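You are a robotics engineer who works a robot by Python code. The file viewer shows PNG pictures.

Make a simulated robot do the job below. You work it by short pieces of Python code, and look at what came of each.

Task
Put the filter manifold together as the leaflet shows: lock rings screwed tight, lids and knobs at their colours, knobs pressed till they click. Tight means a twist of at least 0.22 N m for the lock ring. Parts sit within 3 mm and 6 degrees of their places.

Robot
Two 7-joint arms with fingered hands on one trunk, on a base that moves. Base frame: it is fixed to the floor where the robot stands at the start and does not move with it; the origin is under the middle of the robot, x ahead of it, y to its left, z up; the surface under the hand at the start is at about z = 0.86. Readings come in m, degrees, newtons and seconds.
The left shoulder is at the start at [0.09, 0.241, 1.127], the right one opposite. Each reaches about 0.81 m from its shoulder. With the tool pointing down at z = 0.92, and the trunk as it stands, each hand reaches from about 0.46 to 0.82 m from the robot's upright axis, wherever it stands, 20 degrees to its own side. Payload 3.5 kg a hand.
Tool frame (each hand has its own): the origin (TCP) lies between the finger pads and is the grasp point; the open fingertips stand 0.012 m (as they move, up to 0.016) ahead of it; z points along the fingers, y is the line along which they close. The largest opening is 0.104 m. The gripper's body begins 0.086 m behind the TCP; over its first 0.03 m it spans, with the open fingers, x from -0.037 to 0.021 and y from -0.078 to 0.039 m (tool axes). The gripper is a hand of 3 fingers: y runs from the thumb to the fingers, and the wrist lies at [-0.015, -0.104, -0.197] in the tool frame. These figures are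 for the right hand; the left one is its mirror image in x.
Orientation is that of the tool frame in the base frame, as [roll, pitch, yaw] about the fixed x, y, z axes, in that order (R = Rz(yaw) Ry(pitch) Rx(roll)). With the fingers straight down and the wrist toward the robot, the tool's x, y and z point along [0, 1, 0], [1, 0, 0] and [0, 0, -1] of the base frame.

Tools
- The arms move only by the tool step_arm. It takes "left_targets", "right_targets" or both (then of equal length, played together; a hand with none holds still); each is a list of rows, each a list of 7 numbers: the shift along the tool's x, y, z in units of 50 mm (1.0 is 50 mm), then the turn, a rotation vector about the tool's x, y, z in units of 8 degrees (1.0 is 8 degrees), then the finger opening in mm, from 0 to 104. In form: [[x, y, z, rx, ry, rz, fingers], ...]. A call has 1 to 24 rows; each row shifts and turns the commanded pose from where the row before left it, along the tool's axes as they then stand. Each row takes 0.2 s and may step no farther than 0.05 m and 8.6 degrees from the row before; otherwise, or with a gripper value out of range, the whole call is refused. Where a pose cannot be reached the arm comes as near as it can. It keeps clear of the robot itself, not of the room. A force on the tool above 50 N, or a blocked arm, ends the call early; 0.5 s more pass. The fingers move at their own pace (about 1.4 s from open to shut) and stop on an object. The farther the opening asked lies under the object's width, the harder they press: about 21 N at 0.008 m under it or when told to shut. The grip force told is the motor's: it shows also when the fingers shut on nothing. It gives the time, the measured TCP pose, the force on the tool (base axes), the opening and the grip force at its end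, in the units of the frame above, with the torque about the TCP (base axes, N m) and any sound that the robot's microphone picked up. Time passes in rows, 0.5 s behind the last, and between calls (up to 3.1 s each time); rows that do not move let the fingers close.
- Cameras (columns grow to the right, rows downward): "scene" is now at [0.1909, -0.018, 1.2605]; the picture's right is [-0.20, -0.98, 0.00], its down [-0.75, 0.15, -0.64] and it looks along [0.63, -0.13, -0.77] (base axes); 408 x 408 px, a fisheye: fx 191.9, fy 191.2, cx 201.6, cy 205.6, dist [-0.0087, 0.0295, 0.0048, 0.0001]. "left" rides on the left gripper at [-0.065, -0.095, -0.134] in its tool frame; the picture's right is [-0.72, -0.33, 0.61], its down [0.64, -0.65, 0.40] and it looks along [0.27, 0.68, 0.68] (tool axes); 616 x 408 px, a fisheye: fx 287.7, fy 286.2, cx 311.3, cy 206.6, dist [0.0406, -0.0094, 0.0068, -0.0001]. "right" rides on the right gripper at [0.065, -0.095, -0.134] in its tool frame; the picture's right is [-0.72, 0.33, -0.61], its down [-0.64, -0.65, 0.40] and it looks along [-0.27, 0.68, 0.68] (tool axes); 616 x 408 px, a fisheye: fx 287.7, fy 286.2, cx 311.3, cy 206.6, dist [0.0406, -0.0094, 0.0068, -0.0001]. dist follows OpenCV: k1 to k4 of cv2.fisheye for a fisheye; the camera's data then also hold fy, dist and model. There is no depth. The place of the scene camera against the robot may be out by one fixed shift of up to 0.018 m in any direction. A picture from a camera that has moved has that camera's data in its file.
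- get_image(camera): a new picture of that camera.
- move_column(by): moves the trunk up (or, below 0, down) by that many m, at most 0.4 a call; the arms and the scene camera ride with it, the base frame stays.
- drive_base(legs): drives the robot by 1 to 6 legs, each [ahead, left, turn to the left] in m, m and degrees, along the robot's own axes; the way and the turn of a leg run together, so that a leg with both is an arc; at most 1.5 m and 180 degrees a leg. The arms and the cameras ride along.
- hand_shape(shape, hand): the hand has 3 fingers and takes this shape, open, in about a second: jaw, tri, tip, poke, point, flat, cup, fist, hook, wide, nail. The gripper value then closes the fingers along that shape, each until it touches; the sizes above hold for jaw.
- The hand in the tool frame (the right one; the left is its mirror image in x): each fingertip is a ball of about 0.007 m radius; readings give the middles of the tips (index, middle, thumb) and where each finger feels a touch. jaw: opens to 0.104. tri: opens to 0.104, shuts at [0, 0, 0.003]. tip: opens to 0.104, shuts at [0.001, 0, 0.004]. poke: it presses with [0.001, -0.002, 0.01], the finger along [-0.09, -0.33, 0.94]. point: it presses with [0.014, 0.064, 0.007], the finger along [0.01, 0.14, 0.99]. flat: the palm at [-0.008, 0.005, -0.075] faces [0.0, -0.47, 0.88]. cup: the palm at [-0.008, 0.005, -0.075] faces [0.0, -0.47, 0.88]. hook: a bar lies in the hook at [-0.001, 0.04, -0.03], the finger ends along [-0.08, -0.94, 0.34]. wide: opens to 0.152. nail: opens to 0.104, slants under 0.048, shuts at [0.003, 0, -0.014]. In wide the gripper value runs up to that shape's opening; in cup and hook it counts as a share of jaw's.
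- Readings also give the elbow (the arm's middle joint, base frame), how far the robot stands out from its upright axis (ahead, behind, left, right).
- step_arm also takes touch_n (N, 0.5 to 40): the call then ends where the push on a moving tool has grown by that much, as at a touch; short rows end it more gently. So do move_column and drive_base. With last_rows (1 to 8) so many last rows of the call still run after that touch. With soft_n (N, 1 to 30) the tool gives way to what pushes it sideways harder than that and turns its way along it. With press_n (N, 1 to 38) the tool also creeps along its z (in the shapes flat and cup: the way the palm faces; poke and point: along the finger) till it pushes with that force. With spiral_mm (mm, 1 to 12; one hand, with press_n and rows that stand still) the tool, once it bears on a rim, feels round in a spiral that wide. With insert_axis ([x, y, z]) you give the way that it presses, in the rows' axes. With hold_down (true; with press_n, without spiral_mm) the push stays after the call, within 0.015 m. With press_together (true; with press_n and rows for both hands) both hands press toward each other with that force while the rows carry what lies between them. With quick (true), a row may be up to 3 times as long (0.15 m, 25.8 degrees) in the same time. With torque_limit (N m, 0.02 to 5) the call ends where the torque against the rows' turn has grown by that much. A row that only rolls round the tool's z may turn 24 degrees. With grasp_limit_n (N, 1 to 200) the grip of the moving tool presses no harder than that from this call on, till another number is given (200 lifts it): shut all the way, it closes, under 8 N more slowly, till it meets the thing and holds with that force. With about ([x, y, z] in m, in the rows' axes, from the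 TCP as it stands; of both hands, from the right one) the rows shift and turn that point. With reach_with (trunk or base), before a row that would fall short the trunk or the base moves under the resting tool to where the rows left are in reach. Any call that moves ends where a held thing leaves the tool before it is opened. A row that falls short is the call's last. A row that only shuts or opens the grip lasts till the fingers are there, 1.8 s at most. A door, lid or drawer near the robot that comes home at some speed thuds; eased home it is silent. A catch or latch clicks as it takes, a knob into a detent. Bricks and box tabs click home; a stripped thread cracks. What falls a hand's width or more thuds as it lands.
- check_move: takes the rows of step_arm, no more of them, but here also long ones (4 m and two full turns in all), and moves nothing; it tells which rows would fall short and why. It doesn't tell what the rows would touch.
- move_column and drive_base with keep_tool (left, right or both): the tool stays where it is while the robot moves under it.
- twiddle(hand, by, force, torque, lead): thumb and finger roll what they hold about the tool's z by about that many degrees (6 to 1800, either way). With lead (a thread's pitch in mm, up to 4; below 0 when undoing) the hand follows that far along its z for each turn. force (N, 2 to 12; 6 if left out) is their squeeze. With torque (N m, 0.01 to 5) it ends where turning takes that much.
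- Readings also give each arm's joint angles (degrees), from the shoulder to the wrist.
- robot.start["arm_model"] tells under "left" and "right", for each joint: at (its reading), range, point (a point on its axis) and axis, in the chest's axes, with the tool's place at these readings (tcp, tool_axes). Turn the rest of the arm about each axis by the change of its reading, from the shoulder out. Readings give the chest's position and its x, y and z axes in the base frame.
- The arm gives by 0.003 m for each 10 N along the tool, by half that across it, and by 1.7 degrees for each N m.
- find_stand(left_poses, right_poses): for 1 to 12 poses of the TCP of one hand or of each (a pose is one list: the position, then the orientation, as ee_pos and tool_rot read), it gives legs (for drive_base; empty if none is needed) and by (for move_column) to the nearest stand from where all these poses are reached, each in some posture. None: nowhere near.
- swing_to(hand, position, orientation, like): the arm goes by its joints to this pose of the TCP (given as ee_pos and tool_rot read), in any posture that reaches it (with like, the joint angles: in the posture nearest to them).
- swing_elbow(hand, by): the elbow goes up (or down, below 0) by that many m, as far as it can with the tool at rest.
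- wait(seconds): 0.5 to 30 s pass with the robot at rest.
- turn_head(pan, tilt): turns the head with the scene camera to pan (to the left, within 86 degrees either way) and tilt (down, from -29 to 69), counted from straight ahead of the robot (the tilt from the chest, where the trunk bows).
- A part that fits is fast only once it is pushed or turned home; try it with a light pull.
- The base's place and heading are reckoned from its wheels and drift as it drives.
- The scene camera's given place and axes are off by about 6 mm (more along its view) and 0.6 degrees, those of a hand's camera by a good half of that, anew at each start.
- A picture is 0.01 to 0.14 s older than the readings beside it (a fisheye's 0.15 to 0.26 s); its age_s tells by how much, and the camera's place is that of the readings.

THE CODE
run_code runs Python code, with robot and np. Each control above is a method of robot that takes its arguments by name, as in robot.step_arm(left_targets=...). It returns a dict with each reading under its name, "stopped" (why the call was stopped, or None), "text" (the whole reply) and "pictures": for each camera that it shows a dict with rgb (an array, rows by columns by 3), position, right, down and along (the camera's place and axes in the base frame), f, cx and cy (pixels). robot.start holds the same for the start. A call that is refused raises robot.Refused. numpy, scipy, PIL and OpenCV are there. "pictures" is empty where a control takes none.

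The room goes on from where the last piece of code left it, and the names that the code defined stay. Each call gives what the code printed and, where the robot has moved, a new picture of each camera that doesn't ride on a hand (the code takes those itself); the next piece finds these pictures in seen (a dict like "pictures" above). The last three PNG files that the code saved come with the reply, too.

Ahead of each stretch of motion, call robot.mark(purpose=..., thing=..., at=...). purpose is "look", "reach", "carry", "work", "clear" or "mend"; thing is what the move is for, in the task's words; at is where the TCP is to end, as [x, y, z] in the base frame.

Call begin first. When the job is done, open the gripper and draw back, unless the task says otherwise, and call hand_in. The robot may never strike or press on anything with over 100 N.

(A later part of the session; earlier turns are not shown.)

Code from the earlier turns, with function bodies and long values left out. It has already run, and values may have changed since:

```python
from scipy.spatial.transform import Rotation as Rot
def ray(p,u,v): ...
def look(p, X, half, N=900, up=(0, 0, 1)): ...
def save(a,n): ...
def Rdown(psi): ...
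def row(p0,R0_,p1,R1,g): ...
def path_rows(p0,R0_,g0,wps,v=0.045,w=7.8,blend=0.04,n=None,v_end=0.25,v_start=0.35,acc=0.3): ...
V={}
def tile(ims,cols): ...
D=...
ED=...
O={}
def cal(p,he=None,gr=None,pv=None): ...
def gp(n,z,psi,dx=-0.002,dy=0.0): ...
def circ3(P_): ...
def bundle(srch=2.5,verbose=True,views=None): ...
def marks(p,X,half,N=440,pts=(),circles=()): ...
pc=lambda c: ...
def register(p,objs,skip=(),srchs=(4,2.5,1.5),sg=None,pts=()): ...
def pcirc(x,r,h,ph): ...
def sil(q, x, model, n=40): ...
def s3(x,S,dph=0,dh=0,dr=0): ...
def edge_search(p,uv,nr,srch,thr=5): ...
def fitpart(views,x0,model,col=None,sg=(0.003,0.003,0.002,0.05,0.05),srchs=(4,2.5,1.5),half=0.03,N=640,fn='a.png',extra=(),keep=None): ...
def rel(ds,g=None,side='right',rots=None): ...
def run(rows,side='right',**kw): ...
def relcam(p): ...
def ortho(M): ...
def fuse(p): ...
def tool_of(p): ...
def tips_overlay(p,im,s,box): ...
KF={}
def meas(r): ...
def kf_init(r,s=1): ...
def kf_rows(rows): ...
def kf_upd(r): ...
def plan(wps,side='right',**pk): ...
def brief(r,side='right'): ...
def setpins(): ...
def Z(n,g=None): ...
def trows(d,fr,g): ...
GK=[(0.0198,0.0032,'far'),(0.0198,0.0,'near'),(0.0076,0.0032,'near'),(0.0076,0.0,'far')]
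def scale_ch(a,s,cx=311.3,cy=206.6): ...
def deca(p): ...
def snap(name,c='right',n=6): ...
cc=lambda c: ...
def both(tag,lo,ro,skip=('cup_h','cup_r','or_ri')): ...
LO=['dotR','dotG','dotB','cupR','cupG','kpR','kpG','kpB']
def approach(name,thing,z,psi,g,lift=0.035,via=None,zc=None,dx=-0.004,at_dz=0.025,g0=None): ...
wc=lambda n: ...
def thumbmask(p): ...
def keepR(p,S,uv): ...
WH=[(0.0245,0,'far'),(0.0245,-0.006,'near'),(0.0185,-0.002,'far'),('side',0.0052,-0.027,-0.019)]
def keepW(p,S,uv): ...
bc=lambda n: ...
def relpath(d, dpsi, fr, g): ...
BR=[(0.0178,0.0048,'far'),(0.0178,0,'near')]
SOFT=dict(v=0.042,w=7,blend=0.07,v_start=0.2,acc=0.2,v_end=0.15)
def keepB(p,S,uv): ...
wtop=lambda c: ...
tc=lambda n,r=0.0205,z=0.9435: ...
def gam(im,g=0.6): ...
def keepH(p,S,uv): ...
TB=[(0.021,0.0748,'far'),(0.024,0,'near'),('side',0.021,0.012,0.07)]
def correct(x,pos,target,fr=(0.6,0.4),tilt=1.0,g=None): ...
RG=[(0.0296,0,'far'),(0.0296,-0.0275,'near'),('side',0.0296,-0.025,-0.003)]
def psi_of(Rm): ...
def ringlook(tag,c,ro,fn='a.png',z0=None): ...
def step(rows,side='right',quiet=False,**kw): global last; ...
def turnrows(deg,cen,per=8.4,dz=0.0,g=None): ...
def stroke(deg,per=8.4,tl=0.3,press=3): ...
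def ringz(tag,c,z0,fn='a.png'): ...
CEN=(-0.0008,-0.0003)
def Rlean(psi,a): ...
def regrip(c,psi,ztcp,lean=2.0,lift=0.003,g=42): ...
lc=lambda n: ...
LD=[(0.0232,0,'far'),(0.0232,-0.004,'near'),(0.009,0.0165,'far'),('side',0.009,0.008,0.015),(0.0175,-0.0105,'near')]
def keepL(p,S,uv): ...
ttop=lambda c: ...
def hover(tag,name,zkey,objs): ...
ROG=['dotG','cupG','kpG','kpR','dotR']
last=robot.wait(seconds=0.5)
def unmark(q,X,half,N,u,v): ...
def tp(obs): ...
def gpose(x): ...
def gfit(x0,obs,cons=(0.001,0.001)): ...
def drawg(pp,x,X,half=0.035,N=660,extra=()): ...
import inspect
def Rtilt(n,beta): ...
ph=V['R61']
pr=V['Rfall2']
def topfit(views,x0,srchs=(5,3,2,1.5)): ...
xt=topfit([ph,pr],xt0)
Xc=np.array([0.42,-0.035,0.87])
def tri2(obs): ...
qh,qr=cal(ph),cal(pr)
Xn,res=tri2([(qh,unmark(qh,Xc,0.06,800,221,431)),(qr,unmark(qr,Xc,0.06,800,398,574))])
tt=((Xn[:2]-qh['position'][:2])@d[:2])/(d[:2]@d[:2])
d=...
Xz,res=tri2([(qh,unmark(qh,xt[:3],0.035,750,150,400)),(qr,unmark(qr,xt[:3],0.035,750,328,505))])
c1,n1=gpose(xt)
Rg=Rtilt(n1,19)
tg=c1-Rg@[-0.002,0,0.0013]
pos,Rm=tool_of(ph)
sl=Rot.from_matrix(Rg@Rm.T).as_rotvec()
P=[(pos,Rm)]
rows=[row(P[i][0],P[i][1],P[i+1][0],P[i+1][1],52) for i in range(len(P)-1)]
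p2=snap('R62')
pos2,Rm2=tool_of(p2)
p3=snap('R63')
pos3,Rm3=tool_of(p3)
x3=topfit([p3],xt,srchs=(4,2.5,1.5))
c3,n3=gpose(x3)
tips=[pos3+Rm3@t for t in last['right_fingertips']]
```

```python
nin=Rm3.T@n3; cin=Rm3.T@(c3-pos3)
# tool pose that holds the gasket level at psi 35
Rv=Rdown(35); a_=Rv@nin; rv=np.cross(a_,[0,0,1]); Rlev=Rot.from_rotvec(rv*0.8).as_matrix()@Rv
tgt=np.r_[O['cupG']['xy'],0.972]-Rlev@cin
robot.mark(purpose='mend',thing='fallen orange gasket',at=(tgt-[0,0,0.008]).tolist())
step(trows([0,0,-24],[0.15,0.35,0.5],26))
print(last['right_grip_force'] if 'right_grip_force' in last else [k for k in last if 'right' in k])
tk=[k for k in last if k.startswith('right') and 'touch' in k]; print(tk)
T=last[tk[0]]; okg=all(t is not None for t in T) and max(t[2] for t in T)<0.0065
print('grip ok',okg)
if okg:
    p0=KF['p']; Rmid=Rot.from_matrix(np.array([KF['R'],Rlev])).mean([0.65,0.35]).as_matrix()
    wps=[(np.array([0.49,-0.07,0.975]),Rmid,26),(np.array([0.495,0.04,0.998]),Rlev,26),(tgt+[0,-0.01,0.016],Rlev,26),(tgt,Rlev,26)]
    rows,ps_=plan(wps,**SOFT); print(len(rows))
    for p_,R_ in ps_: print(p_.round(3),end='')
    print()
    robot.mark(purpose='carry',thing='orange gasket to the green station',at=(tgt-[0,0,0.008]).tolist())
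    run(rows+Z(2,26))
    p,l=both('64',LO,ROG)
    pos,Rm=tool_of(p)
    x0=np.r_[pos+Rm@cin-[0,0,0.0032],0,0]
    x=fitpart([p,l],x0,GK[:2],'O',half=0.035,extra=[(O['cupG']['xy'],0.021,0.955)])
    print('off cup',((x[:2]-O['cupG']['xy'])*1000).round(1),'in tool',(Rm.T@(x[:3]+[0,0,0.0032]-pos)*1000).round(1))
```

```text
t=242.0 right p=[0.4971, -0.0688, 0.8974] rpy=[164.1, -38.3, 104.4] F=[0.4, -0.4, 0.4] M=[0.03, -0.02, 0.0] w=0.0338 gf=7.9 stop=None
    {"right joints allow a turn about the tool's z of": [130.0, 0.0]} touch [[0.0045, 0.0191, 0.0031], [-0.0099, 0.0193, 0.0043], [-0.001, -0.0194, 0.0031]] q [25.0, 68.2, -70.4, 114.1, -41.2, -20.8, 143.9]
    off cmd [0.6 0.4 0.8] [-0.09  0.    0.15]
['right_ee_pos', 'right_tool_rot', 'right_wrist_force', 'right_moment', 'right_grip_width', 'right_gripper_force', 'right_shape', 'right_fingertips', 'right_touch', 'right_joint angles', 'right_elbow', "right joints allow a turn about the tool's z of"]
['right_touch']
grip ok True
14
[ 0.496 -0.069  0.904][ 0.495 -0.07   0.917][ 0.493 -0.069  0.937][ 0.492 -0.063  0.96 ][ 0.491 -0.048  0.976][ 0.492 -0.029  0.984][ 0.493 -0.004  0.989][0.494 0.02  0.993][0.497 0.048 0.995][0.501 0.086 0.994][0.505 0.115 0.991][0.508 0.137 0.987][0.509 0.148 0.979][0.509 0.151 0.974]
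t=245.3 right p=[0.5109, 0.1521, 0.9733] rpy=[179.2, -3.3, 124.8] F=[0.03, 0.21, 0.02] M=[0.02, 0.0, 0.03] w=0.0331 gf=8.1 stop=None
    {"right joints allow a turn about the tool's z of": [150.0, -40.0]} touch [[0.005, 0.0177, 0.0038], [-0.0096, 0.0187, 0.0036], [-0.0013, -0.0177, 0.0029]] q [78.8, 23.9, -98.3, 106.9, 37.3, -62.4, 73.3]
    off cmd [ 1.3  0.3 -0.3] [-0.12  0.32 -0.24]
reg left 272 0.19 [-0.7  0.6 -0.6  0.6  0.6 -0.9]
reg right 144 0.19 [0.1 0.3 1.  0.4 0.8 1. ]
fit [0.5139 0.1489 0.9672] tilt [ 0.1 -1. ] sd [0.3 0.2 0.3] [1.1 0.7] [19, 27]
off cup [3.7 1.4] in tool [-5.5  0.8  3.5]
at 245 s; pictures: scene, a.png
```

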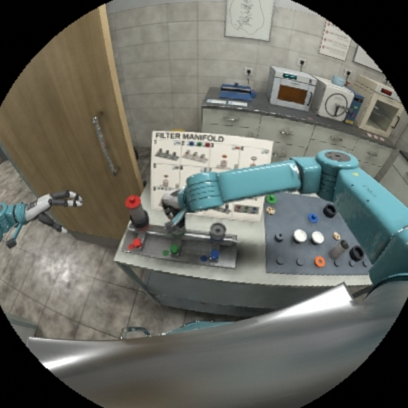

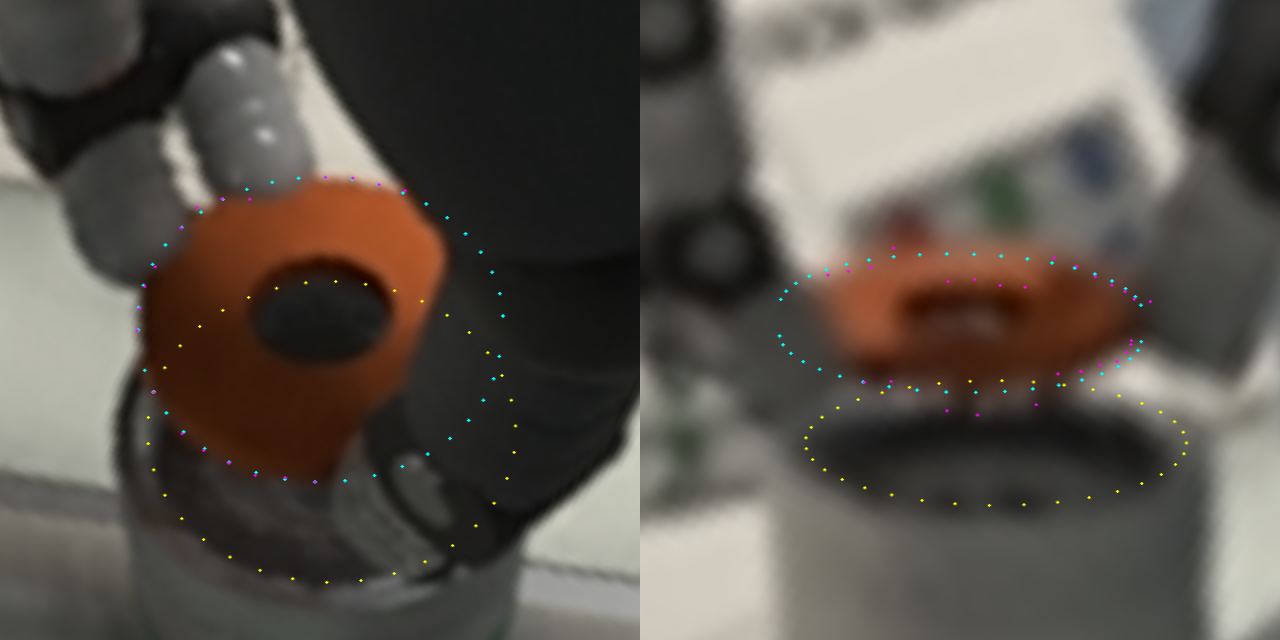

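```python
def keepO(p,S,uv):
    if p['cam']=='left':
        q=cal(p); a=np.arctan2(*(q['position'][:2]-O['cupG']['xy'])[::-1]); d=np.abs((S[:,2]-a+np.pi)%(2*np.pi)-np.pi)
        return np.ones(len(S),bool)
    return np.ones(len(S),bool)
xg2=topfit([p],np.r_[x[:2],x[2]+0.0032,x[3:]],srchs=(2.5,1.5))
print(circ3([pos+Rm@t for t in last['right_fingertips']]) if 0 else '')
x1=x.copy(); x1[:3]+=[-0.0006,0,0.0006]
robot.mark(purpose='carry',thing='orange gasket into the green station',at=(pos+[-0.003,-0.0014,-0.0085]).tolist())
step(correct(x1,pos,np.r_[O['cupG']['xy'],0.9595],tilt=0)+Z(2,26),touch_n=1.5)
p,l=both('65',LO,ROG); pos,Rm=tool_of(p)
x=fitpart([p,l],np.r_[O['cupG']['xy'],0.9595,0,0],GK[:2],'O',half=0.035,extra=[(O['cupG']['xy'],0.021,0.955)])
print('off cup',((x[:2]-O['cupG']['xy'])*1000).round(1),'in tool',(Rm.T@(x[:3]+[0,0,0.0032]-pos)*1000).round(1))
```

```text
[0.5138 0.1489 0.9703] [-0.017  0.002  1.   ] 1.0 172.8 [7] low 0.9667

t=246.5 right p=[0.5085, 0.1512, 0.9684] rpy=[179.1, -3.3, 124.8] F=[0.1, 0.2, 0.3] M=[0.02, -0.04, 0.03] w=0.0331 gf=7.6 stop=stopped in row 3 (right hand): the force on the tool changed by as much as was asked; the commanded pose now lies on the row's line, as far along as the tool got
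    {"right joints allow a turn about the tool's z of": [150.0, -40.0]} touch [[0.005, 0.0181, 0.0047], [-0.0106, 0.0198, 0.0052], [-0.0018, -0.0178, 0.003]] q [77.8, 23.9, -98.5, 106.9, 36.0, -62.2, 73.7]
reg left 274 0.2 [-0.6  0.7 -0.7  0.4  0.6 -0.8]
reg right 142 0.21 [ 0.1  0.3 -0.4 -0.6  1.2  0.3]
fit [0.5118 0.1481 0.9601] tilt [-1.2 -1. ] sd [0.3 0.2 0.3] [1.  0.8] [20, 24]
off cup [1.6 0.6] in tool [-5.4  0.4  3.3]
at 247 s; pictures: scene, a.png
```

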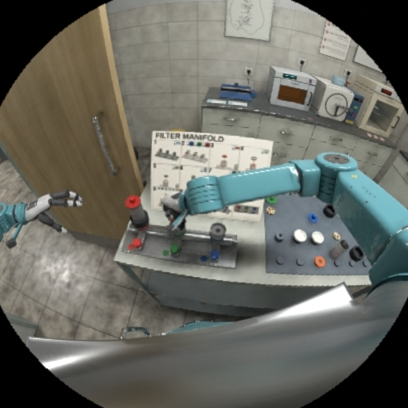

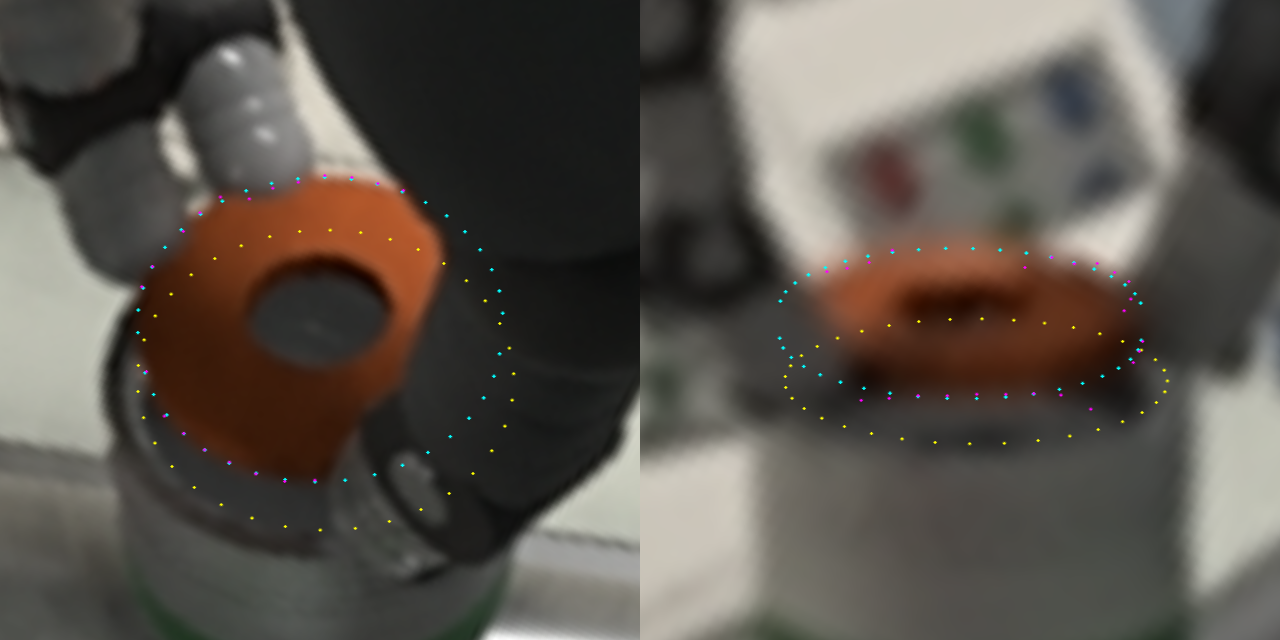

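```python
step(rel([[-0.0014,-0.0005,0.0003]],26)+Z(2,26))
p,l=both('66',LO,ROG); pos,Rm=tool_of(p)
x=fitpart([p,l],np.r_[O['cupG']['xy'],0.9605,0,0],GK[:2],'O',half=0.035,extra=[(O['cupG']['xy'],0.021,0.955)])
print('off cup',((x[:2]-O['cupG']['xy'])*1000).round(1),'in tool',(Rm.T@(x[:3]+[0,0,0.0032]-pos)*1000).round(1))
```

```text
t=247.2 right p=[0.5071, 0.1499, 0.9657] rpy=[179.2, -3.3, 124.8] F=[-0.55, -0.16, 0.3] M=[-0.01, -0.05, -0.06] w=0.0331 gf=8.1 stop=None
    {"right joints allow a turn about the tool's z of": [140.0, -40.0]} touch [[0.005, 0.0172, 0.0036], [-0.012, 0.0191, 0.0044], [-0.0003, -0.0177, 0.003]] q [77.7, 24.2, -98.5, 107.4, 35.9, -62.4, 73.9]
    off cmd [-0.1 -0.9 -1.8] [-0.03  0.11 -0.04]
reg left 274 0.19 [-0.7  0.6 -0.6  0.3  0.6 -0.9]
reg right 144 0.2 [0.2 0.3 0.4 0.4 1.  0.4]
fit [0.5102 0.1471 0.9604] tilt [-0.  -1.4] sd [0.3 0.2 0.3] [1.  0.7] [22, 24]
off cup [ 0.  -0.4] in tool [-5.3  0.4  3.2]
at 247 s; pictures: scene, a.png
```

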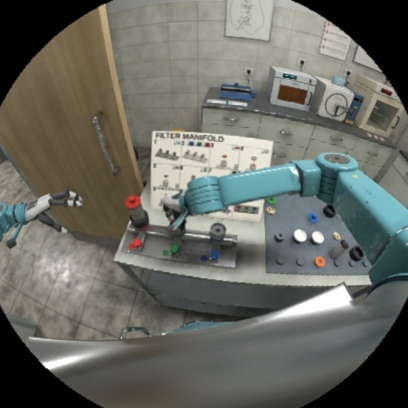

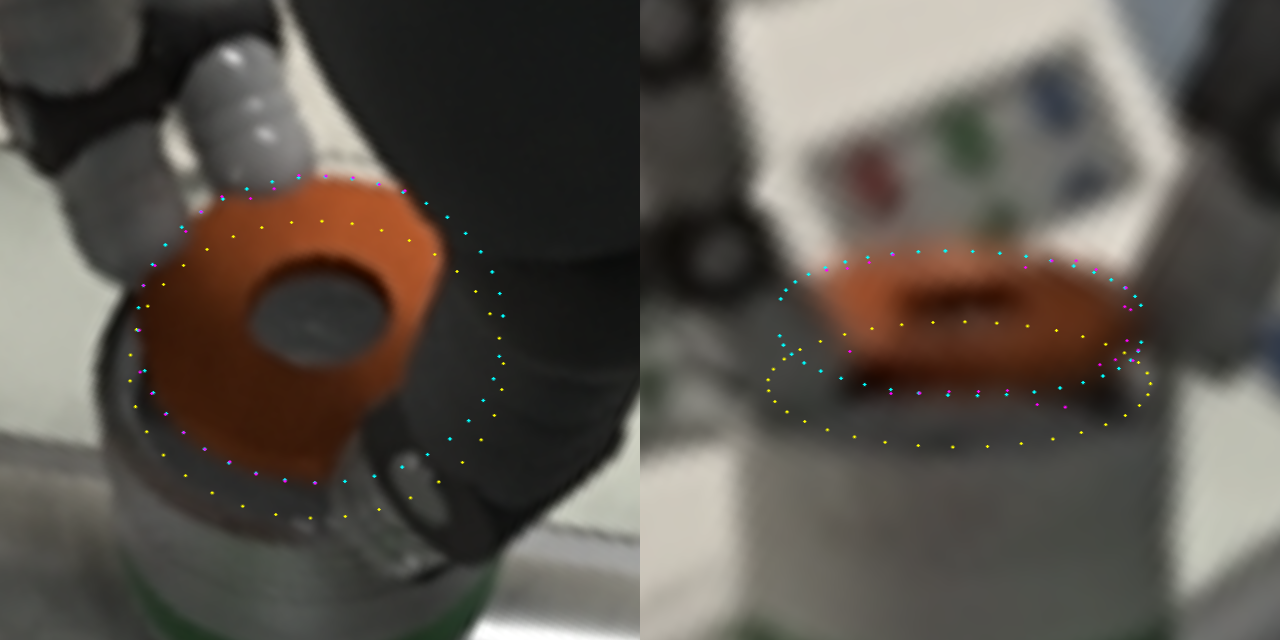

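```python
robot.mark(purpose='clear',thing='orange gasket in the green station',at=KF['p'].tolist())
step([[0,0,0,0,0,0,46]]+Z(1,46))
p,l=both('67',LO,ROG); pos,Rm=tool_of(p)
Xc=np.r_[O['cupG']['xy'],0.953]
ex=[(O['cupG']['xy'],0.021,0.955),(O['cupG']['xy'],0.0076,0.951)]
save(tile([gam(marks(p,Xc,0.035,640,circles=ex)),marks(l,Xc,0.035,640,circles=ex)],2),'a.png'); print(last['text'][-300:])
```

```text
t=248.6 right p=[0.5073, 0.1498, 0.9657] rpy=[179.2, -3.3, 124.8] F=[-0.36, -0.02, -0.05] M=[0.0, 0.02, -0.02] w=0.0448 gf=0.1 stop=None
    {"right joints allow a turn about the tool's z of": [140.0, -40.0]} touch None q [77.7, 24.2, -98.5, 107.4, 35.9, -62.4, 73.9]
    off cmd [ 0.1 -0.6 -1. ] [-0.02  0.06 -0.02]
reg left 275 0.2 [-0.6  0.7 -0.6  0.5  0.4 -1. ]
reg right 143 0.19 [-0.1  0.3  0.5 -0.   0.8 -0.2]
0.0, -40.0]
trunk travel left (down, up): [-0.395, 0.359]
robot x, y, heading: [0.0627, 0.0722, 10.0]
stands out: [0.518, 0.24, 0.581, 0.397]
chest position: [0.0848, 0.0753, 1.3021]
chest axes: [[0.9832, 0.1709, -0.0639], [-0.1712, 0.9852, 0.0], [0.063, 0.0109, 0.998]]
head pan, tilt: [-11.3, 50.2]
at 249 s; pictures: scene, a.png
```

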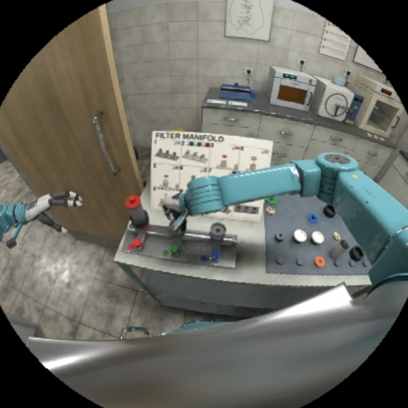

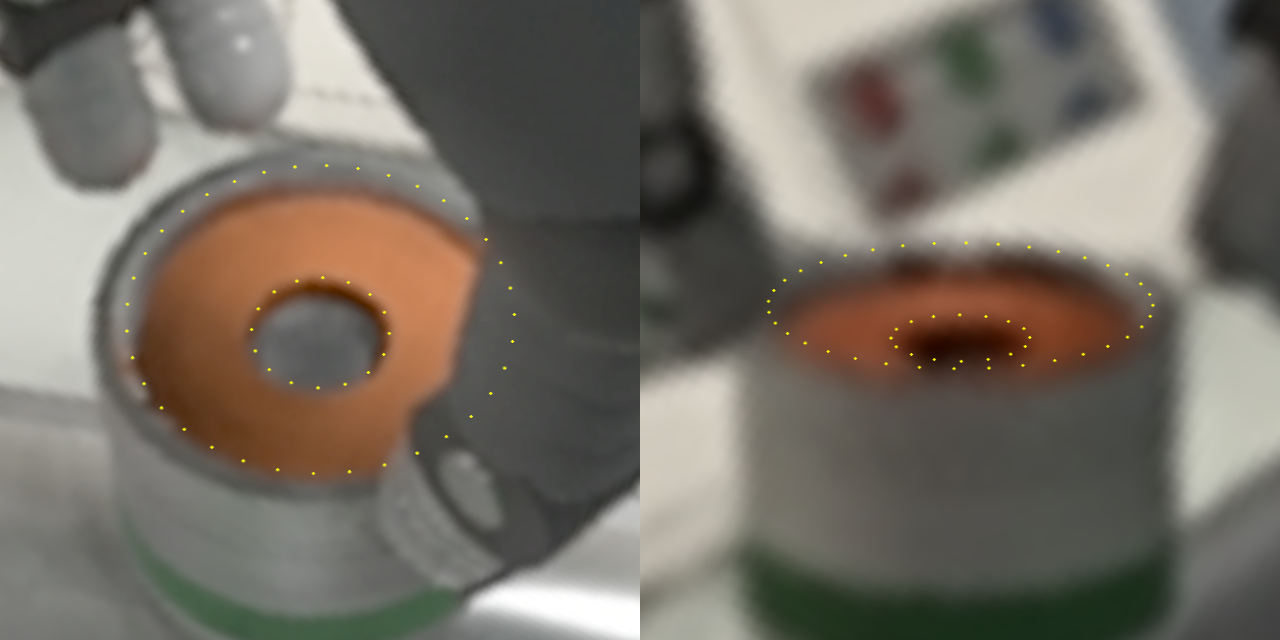

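```python
print({k:round(v,4) for k,v in D.items()})
print(ED); print(WH,BR,TB,RG,LD, CEN)
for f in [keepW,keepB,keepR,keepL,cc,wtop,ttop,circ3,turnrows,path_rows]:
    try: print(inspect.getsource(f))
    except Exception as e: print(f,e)
print({n:(O[n]['t'],np.round(O[n]['xy'],4).tolist(),O[n].get('gone')) for n in O})
for k in V:
    if k.startswith('R') and V[k].get('tcp') is not None: print(k,V[k]['tcp'][0].round(3),round(psi_of(V[k]['tcp'][1])),end=' | ')
```

```text
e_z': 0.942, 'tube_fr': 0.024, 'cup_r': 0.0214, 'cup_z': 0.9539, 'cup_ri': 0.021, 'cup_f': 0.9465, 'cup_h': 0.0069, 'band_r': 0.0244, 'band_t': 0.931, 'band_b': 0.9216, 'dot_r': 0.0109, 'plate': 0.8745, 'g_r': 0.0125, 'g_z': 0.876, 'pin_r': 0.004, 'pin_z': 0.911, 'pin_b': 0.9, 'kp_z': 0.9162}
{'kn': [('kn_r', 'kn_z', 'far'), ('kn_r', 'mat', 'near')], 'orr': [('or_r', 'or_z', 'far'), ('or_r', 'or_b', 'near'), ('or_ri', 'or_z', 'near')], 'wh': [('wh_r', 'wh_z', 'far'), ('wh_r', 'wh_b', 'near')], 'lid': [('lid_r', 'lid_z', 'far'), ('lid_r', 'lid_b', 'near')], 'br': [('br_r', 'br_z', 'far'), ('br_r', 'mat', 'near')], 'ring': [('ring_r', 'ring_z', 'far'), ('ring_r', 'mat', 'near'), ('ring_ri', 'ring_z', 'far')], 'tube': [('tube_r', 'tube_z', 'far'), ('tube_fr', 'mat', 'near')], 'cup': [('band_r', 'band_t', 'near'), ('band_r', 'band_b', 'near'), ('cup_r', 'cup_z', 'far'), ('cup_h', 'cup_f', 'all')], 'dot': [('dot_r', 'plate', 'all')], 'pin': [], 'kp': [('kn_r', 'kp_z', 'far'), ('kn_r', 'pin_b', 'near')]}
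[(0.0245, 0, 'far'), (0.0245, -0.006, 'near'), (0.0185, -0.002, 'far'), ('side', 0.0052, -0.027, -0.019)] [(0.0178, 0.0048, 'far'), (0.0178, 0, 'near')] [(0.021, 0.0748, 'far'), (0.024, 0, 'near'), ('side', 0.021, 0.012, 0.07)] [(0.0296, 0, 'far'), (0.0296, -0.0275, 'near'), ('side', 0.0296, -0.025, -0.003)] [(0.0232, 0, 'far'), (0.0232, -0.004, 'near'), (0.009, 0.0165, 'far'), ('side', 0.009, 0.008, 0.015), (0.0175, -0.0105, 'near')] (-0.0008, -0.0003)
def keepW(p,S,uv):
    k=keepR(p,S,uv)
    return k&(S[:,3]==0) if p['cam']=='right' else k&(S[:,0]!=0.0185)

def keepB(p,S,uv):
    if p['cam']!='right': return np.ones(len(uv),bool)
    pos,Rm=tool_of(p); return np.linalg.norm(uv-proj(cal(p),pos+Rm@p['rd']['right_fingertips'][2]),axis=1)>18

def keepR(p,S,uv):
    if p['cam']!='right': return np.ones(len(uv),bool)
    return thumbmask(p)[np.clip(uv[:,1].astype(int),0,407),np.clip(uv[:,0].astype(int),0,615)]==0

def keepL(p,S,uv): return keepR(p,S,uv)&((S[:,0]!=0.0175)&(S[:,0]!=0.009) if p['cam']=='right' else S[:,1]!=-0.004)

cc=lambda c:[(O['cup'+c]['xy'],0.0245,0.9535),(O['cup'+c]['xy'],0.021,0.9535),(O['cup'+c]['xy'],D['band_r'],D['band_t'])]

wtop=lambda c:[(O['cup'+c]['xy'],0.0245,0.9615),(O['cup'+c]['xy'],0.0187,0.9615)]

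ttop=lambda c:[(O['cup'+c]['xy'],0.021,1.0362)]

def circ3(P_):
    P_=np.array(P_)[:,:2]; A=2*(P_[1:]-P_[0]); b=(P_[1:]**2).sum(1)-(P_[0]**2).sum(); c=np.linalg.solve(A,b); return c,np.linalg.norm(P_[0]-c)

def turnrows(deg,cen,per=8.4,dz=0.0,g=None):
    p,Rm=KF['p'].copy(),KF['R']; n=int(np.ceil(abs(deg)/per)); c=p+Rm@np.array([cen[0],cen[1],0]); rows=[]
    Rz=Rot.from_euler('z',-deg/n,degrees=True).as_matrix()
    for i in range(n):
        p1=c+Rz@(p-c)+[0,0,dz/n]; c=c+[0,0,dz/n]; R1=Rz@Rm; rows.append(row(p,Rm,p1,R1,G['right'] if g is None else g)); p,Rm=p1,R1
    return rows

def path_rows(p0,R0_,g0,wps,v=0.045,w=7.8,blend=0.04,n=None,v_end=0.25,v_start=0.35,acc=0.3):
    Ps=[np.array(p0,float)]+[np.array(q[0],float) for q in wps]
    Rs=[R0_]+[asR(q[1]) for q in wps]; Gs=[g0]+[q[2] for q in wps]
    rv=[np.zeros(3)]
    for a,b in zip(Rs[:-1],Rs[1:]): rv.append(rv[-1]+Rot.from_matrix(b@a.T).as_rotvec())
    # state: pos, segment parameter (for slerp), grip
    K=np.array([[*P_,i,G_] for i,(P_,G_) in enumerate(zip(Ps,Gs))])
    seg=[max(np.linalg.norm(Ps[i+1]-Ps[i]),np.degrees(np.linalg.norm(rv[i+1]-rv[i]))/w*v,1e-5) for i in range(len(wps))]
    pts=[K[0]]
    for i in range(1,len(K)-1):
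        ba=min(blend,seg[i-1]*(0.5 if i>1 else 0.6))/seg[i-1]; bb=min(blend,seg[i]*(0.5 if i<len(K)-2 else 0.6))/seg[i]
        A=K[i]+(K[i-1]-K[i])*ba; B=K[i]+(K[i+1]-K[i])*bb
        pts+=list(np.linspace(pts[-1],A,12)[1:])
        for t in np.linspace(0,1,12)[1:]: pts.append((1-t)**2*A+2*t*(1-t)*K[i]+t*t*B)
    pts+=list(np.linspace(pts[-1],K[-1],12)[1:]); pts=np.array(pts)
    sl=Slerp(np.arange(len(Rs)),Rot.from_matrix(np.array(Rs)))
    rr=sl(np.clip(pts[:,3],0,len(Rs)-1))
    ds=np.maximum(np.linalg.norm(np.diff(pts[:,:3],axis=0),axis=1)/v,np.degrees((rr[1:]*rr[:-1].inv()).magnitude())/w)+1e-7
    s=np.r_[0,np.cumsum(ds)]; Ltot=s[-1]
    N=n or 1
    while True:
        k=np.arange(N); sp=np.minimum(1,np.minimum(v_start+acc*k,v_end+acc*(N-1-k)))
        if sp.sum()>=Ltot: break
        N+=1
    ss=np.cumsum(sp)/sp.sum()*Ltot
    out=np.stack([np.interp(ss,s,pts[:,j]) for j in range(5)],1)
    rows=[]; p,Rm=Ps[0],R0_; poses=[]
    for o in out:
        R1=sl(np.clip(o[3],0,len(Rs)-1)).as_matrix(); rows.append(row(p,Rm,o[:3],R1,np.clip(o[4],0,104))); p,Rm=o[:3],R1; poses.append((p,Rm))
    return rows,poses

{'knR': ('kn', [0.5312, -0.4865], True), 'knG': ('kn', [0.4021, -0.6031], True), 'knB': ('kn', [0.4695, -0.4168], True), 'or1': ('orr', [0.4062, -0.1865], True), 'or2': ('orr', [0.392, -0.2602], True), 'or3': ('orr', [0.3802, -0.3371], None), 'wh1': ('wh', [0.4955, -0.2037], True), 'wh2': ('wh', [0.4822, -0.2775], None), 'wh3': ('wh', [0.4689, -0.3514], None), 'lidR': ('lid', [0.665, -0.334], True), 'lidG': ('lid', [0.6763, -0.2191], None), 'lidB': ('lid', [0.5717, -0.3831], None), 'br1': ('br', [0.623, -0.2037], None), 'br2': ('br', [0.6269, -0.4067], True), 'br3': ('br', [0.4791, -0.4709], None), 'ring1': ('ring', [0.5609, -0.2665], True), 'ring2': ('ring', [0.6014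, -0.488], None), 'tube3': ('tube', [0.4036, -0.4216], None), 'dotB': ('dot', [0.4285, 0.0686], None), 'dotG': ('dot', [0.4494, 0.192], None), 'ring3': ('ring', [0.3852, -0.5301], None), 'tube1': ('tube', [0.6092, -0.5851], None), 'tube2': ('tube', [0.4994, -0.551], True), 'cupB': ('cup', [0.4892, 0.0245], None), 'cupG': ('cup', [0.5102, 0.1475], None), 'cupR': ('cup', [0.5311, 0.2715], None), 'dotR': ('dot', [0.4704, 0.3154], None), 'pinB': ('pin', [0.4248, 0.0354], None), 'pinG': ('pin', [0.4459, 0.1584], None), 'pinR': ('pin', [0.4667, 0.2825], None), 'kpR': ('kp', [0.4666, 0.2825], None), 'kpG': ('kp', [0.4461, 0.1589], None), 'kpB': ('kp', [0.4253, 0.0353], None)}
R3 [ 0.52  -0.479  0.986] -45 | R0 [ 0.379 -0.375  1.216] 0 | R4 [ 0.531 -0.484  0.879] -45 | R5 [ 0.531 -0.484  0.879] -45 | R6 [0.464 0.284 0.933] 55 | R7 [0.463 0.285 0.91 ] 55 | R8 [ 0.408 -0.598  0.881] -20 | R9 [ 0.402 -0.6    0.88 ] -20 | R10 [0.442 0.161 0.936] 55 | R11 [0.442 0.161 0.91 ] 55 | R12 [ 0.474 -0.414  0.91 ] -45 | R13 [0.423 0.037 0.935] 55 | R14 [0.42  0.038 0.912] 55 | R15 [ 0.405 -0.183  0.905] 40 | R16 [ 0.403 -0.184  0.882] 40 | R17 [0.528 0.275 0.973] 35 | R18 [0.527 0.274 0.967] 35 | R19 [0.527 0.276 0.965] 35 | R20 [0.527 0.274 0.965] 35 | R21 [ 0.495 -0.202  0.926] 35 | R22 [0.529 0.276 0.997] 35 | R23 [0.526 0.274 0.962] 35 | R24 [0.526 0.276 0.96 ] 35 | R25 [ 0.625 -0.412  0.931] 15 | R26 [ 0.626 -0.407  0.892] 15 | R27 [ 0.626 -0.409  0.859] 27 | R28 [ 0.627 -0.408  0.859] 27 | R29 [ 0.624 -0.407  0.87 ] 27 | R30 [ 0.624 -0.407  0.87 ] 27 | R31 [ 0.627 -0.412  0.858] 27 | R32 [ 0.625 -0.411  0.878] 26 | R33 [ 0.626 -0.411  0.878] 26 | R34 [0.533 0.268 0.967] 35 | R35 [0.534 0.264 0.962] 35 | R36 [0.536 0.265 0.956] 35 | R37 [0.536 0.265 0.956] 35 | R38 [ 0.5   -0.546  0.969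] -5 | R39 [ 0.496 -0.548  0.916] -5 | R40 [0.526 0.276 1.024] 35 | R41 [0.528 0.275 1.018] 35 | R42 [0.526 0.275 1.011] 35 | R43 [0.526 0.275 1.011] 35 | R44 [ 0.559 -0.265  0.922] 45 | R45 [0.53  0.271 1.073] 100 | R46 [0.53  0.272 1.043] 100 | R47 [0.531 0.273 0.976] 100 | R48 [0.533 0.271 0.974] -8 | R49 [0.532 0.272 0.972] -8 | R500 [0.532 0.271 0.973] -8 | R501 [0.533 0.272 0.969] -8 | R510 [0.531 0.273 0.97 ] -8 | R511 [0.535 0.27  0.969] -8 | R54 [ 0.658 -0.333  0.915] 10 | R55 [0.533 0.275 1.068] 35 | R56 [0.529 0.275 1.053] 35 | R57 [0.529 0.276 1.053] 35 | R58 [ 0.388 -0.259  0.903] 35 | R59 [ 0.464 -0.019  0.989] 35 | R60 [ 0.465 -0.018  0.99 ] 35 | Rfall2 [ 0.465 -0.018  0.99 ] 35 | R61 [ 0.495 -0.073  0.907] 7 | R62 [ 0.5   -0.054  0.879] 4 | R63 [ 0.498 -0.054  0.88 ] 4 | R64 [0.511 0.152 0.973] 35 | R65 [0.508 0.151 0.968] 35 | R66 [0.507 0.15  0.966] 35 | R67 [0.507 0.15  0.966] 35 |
at 249 s; pictures: none, as the robot has not moved
```

```python
O['br1']['xy']=np.array(O['br1']['xy'])
approach('wh2','white insert',0.925,35,64,lift=0.035,zc=0.985,dx=-0.002,at_dz=0.025)
p,pos,Rm,d=hover('68','wh2','wh_z',['wh2','wh3','or3','lidG','br1','lidB'])
```

```text
12 rows
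t=251.5 right p=[0.4801, -0.2759, 0.9256] rpy=[-179.8, -0.2, 124.8] F=[0.24, 0.21, 0.03] M=[-0.02, -0.01, 0.01] w=0.0625 gf=0.0 stop=None
    {"right joints allow a turn about the tool's z of": [0.0, 0.0]} touch None q [74.1, 93.2, -108.0, 113.6, 74.2, -18.7, 0.2]
    off cmd [ 0.1 -0.2  0.5] [ 0.08  0.28 -0.2 ]
reg right 96 0.21 [ 0.9  0.1  0.5  0.6 -1.   0.4]
wh2 in tool [-2.5 -1.1 26.9]
at 252 s; pictures: scene, b.png
```

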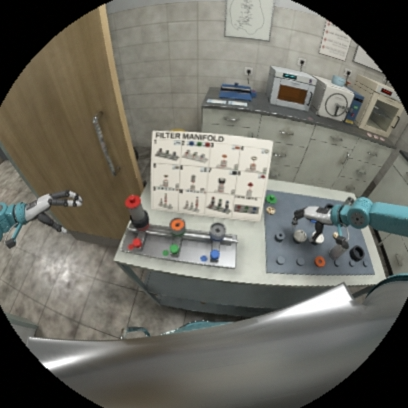

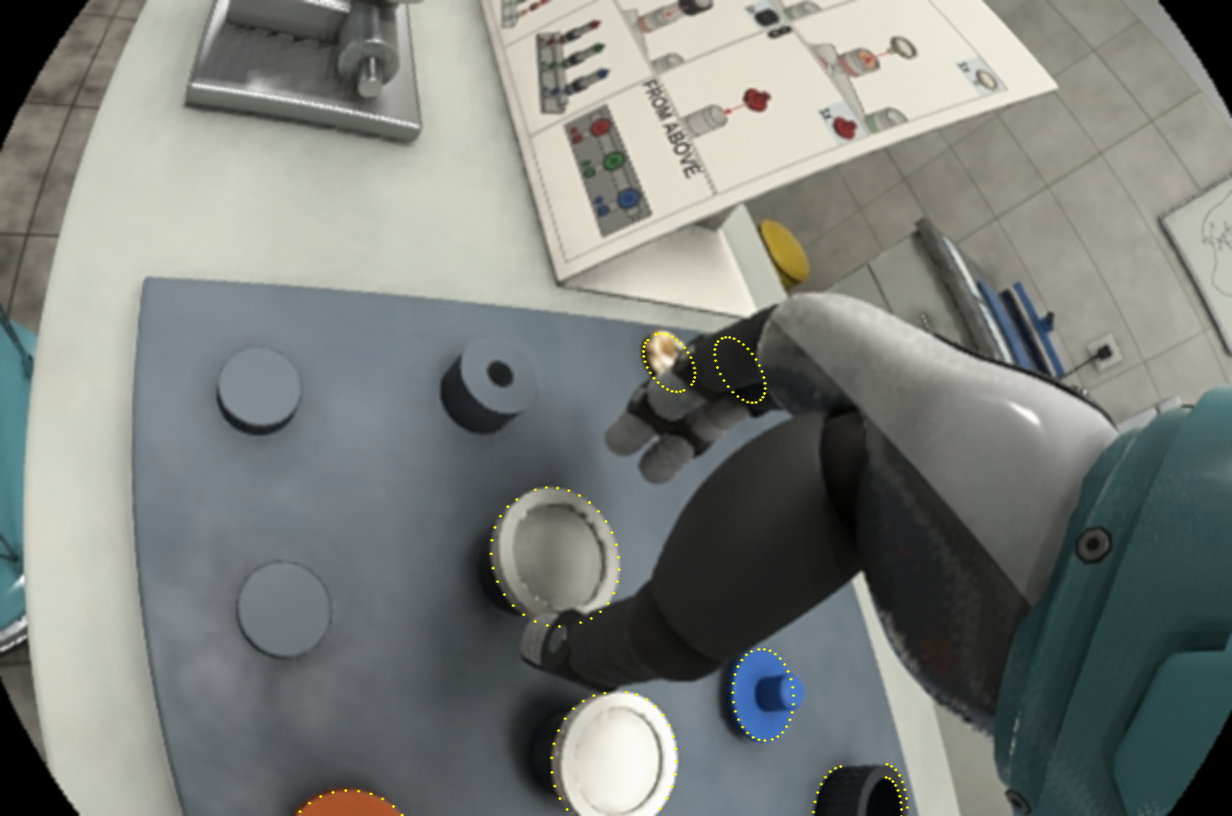

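```python
def held(zmax=0.008,fmin=0):
    T=last['right_touch']; return T is not None and all(t is not None for t in T) and max(t[2] for t in T)<zmax and last['right_gripper_force']>fmin
def take_insert(d,c,tag):
    dd=np.array([d[0]+2,d[1],d[2]-0.8]); pos=KF['p']
    robot.mark(purpose='reach',thing='white insert',at=(pos+KF['R']@dd/1000).tolist())
    run(trows(dd,[0.45,0.4,0.15],62)+[[0,0,0,0,0,0,34]],grasp_limit_n=12)
    if not held(fmin=9): print('NOT HELD WELL'); return False
    p0=KF['p']; tgt=gp('cup'+c,0.997,35,-0.003,0)
    wps=[(p0+[0,0,0.105],KF['R'],34),(tgt+[0,-0.03,0.025],35,34),(tgt,35,34)]
    rows,ps_=plan(wps,**dict(SOFT,v=0.048)); print(len(rows))
    for p_,R_ in ps_: print(p_.round(3),end='')
    print()
    robot.mark(purpose='carry',thing='white insert to the %s station'%CN[c],at=(tgt-[0,0,0.036]).tolist())
    run(rows+Z(2,34)); return True
CN={'R':'red','G':'green','B':'blue'}
def meas_insert(c,tag,z0,ro):
    p,l=both(tag,LO,ro); pos,Rm=tool_of(p)
    x=fitpart([p,l],np.r_[pos+Rm@[-0.003,0,0.001],0,0],WH,None,half=0.045,extra=cc(c),keep=keepW)
    ctr,r_=circ3([pos+Rm@t for t in last['right_fingertips']])
    print('off cup',((x[:2]-O['cup'+c]['xy'])*1000).round(1),'in tool',(Rm.T@(x[:3]-pos)*1000).round(1),'tip circle off',((ctr-O['cup'+c]['xy'])*1000).round(1),round(r_,4))
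    return p,l,pos,Rm,x,ctr
if take_insert(d,'G','69'):
    O['wh2']['gone']=True
    p,l,pos,Rm,x,ctr=meas_insert('G','69',0.996,ROG)
```

```text
t=253.8 right p=[0.4815, -0.2767, 0.8981] rpy=[179.8, 0.0, 124.9] F=[0.0, 0.0, 0.4] M=[0.03, 0.04, 0.01] w=0.0411 gf=12.3 stop=None
    {"right joints allow a turn about the tool's z of": [0.0, 0.0]} touch [[0.0057, 0.0245, 0.003], [-0.0098, 0.0221, 0.0045], [-0.0016, -0.0244, 0.003]] q [71.1, 90.1, -110.2, 110.0, 68.9, -13.2, 4.5]
    off cmd [ 1.5 -0.8 -1.1] [ 0.08 -0.31 -0.08]
15
[ 0.481 -0.277  0.908][ 0.481 -0.277  0.927][ 0.481 -0.276  0.956][ 0.482 -0.259  0.99 ][ 0.485 -0.215  1.006][ 0.488 -0.167  1.009][ 0.492 -0.119  1.011][ 0.495 -0.071  1.013][ 0.498 -0.024  1.015][0.502 0.024 1.018][0.505 0.07  1.019][0.507 0.105 1.018][0.508 0.131 1.011][0.509 0.144 1.002][0.509 0.15  0.997]
t=257.4 right p=[0.5051, 0.152, 0.9964] rpy=[179.8, 0.0, 124.9] F=[0.01, 0.1, -0.12] M=[0.0, -0.03, -0.03] w=0.041 gf=12.3 stop=None
    {"right joints allow a turn about the tool's z of": [140.0, -150.0]} touch [[0.0052, 0.0239, 0.0037], [-0.0101, 0.0227, 0.0038], [-0.0016, -0.024, 0.0031]] q [81.7, 22.5, -97.3, 109.0, 40.0, -68.0, 72.5]
    off cmd [-2.7  2.2 -0.6] [ 0.12 -0.18 -0.09]
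reg left 275 0.19 [-0.6  0.7 -0.6  0.7  0.4 -1.1]
reg right 148 0.19 [ 0.  -0.   0.4  0.1  0.6  0.1]
fit [0.5095 0.1503 0.9951] tilt [3.5 2.1] sd [0.3 0.2 0.3] [0.7 0.5] [38, 44]
off cup [-0.7  2.8] in tool [-3.2  1.4  1.8] tip circle off [-1.8  1.6] 0.0296
at 257 s; pictures: scene, a.png
```

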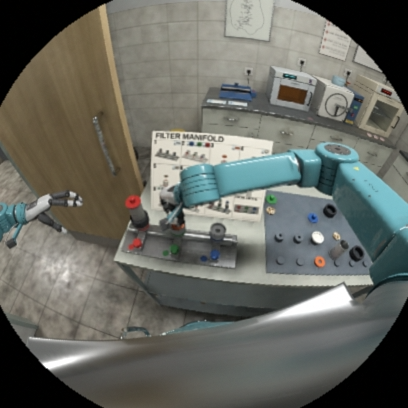

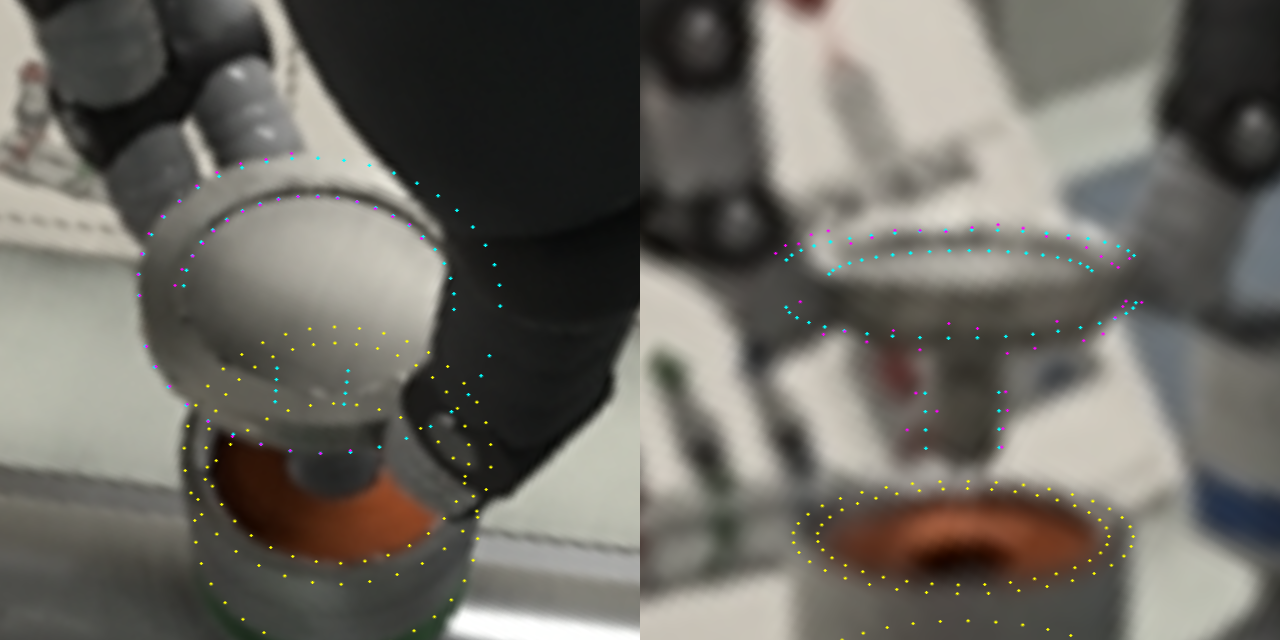

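```python
off=np.array([-0.0011,0.0023])
robot.mark(purpose='carry',thing='white insert into the green station',at=(pos+[-off[0],-off[1],-0.035]).tolist())
step(rel([[-off[0]*0.7,-off[1]*0.7,-0.004],[-off[0]*0.3,-off[1]*0.3,-0.008],[0,0,-0.012],[0,0,-0.008],[0,0,-0.004],[0,0,-0.003]],34)+Z(1,34),touch_n=3)
p,l=both('70',LO,ROG); pos,Rm=tool_of(p); print(pos.round(4))
Xc=np.r_[O['cupG']['xy'],0.958]
save(tile([marks(p,Xc,0.04,640,circles=wtop('G')),marks(l,Xc,0.04,640,circles=wtop('G'))],2),'a.png')
```

```text
t=259.9 right p=[0.5074, 0.1488, 0.9597] rpy=[179.8, 0.0, 124.9] F=[-0.2, 0.4, 1.4] M=[-0.02, -0.01, 0.02] w=0.041 gf=12.1 stop=stopped in row 7 (right hand): the force on the tool changed by as much as was asked; the commanded pose now lies on the row's line, as far along as the tool got
    {"right joints allow a turn about the tool's z of": [140.0, -40.0]} touch [[0.0053, 0.0233, 0.0029], [-0.0104, 0.023, 0.0037], [-0.001, -0.0248, 0.0019]] q [78.2, 22.1, -99.9, 106.0, 35.4, -64.6, 73.5]
reg left 275 0.19 [-0.6  0.8 -0.7  0.4  0.7 -0.8]
reg right 140 0.2 [0.6 0.5 0.2 0.3 0.5 0.4]
[0.5085 0.1502 0.961 ]
at 260 s; pictures: scene, a.png
```

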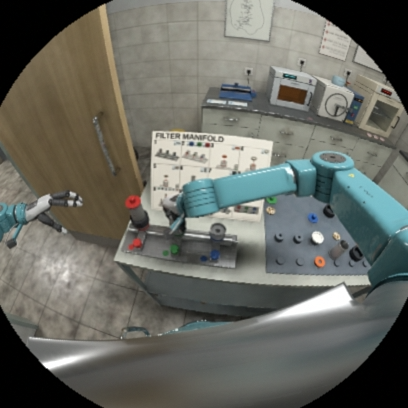

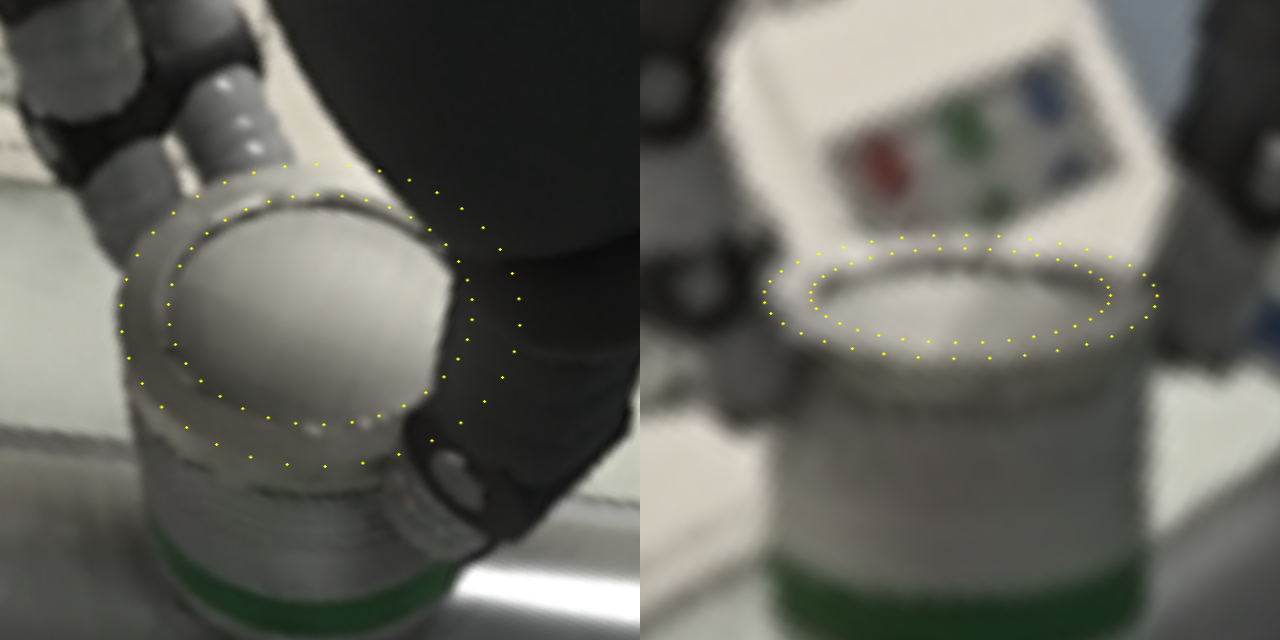

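```python
for k in ['R25','R26','R27','R28','R29','R30','R31','R32','R33','R34','R35','R36','R37']:
    r=V[k]['rd']; print(k,r.get('time'),r['right_ee_pos'],r['right_shape'],'w',r['right_grip_width'],'gf',r['right_gripper_force'],'F',r['right_wrist_force'],'\n    tips',r['right_fingertips'],'touch',r['right_touch'])
ims=[]
for k in ['R31','R32','R33','R34','R35','R36']:
    p_=V[k]; pos_,Rm_=tool_of(p_); ims.append(gam(look(cal(p_),pos_+Rm_@[0,0,-0.008],0.035,500)))
save(tile(ims,3),'a.png')
ims=[]
for k in ['34','35','36','37']:
    if 'L'+k in V:
        pos_,Rm_=tool_of(V['R'+k]); ims.append(gam(look(cal(V['L'+k]),pos_+Rm_@[0,0,-0.008],0.04,600)))
save(tile(ims,2),'b.png')
```

```text
Traceback (most recent call last):
  File "code109", line 2, in <module>
    r=V[k]['rd']; print(k,r.get('time'),r['right_ee_pos'],r['right_shape'],'w',r['right_grip_width'],'gf',r['right_gripper_force'],'F',r['right_wrist_force'],'\n    tips',r['right_fingertips'],'touch',r['right_touch'])
                                                                                                                                                                                                         ~^^^^^^^^^^^^^^^
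KeyError: 'right_touch'
at 260 s; pictures: none, as the robot has not moved
```

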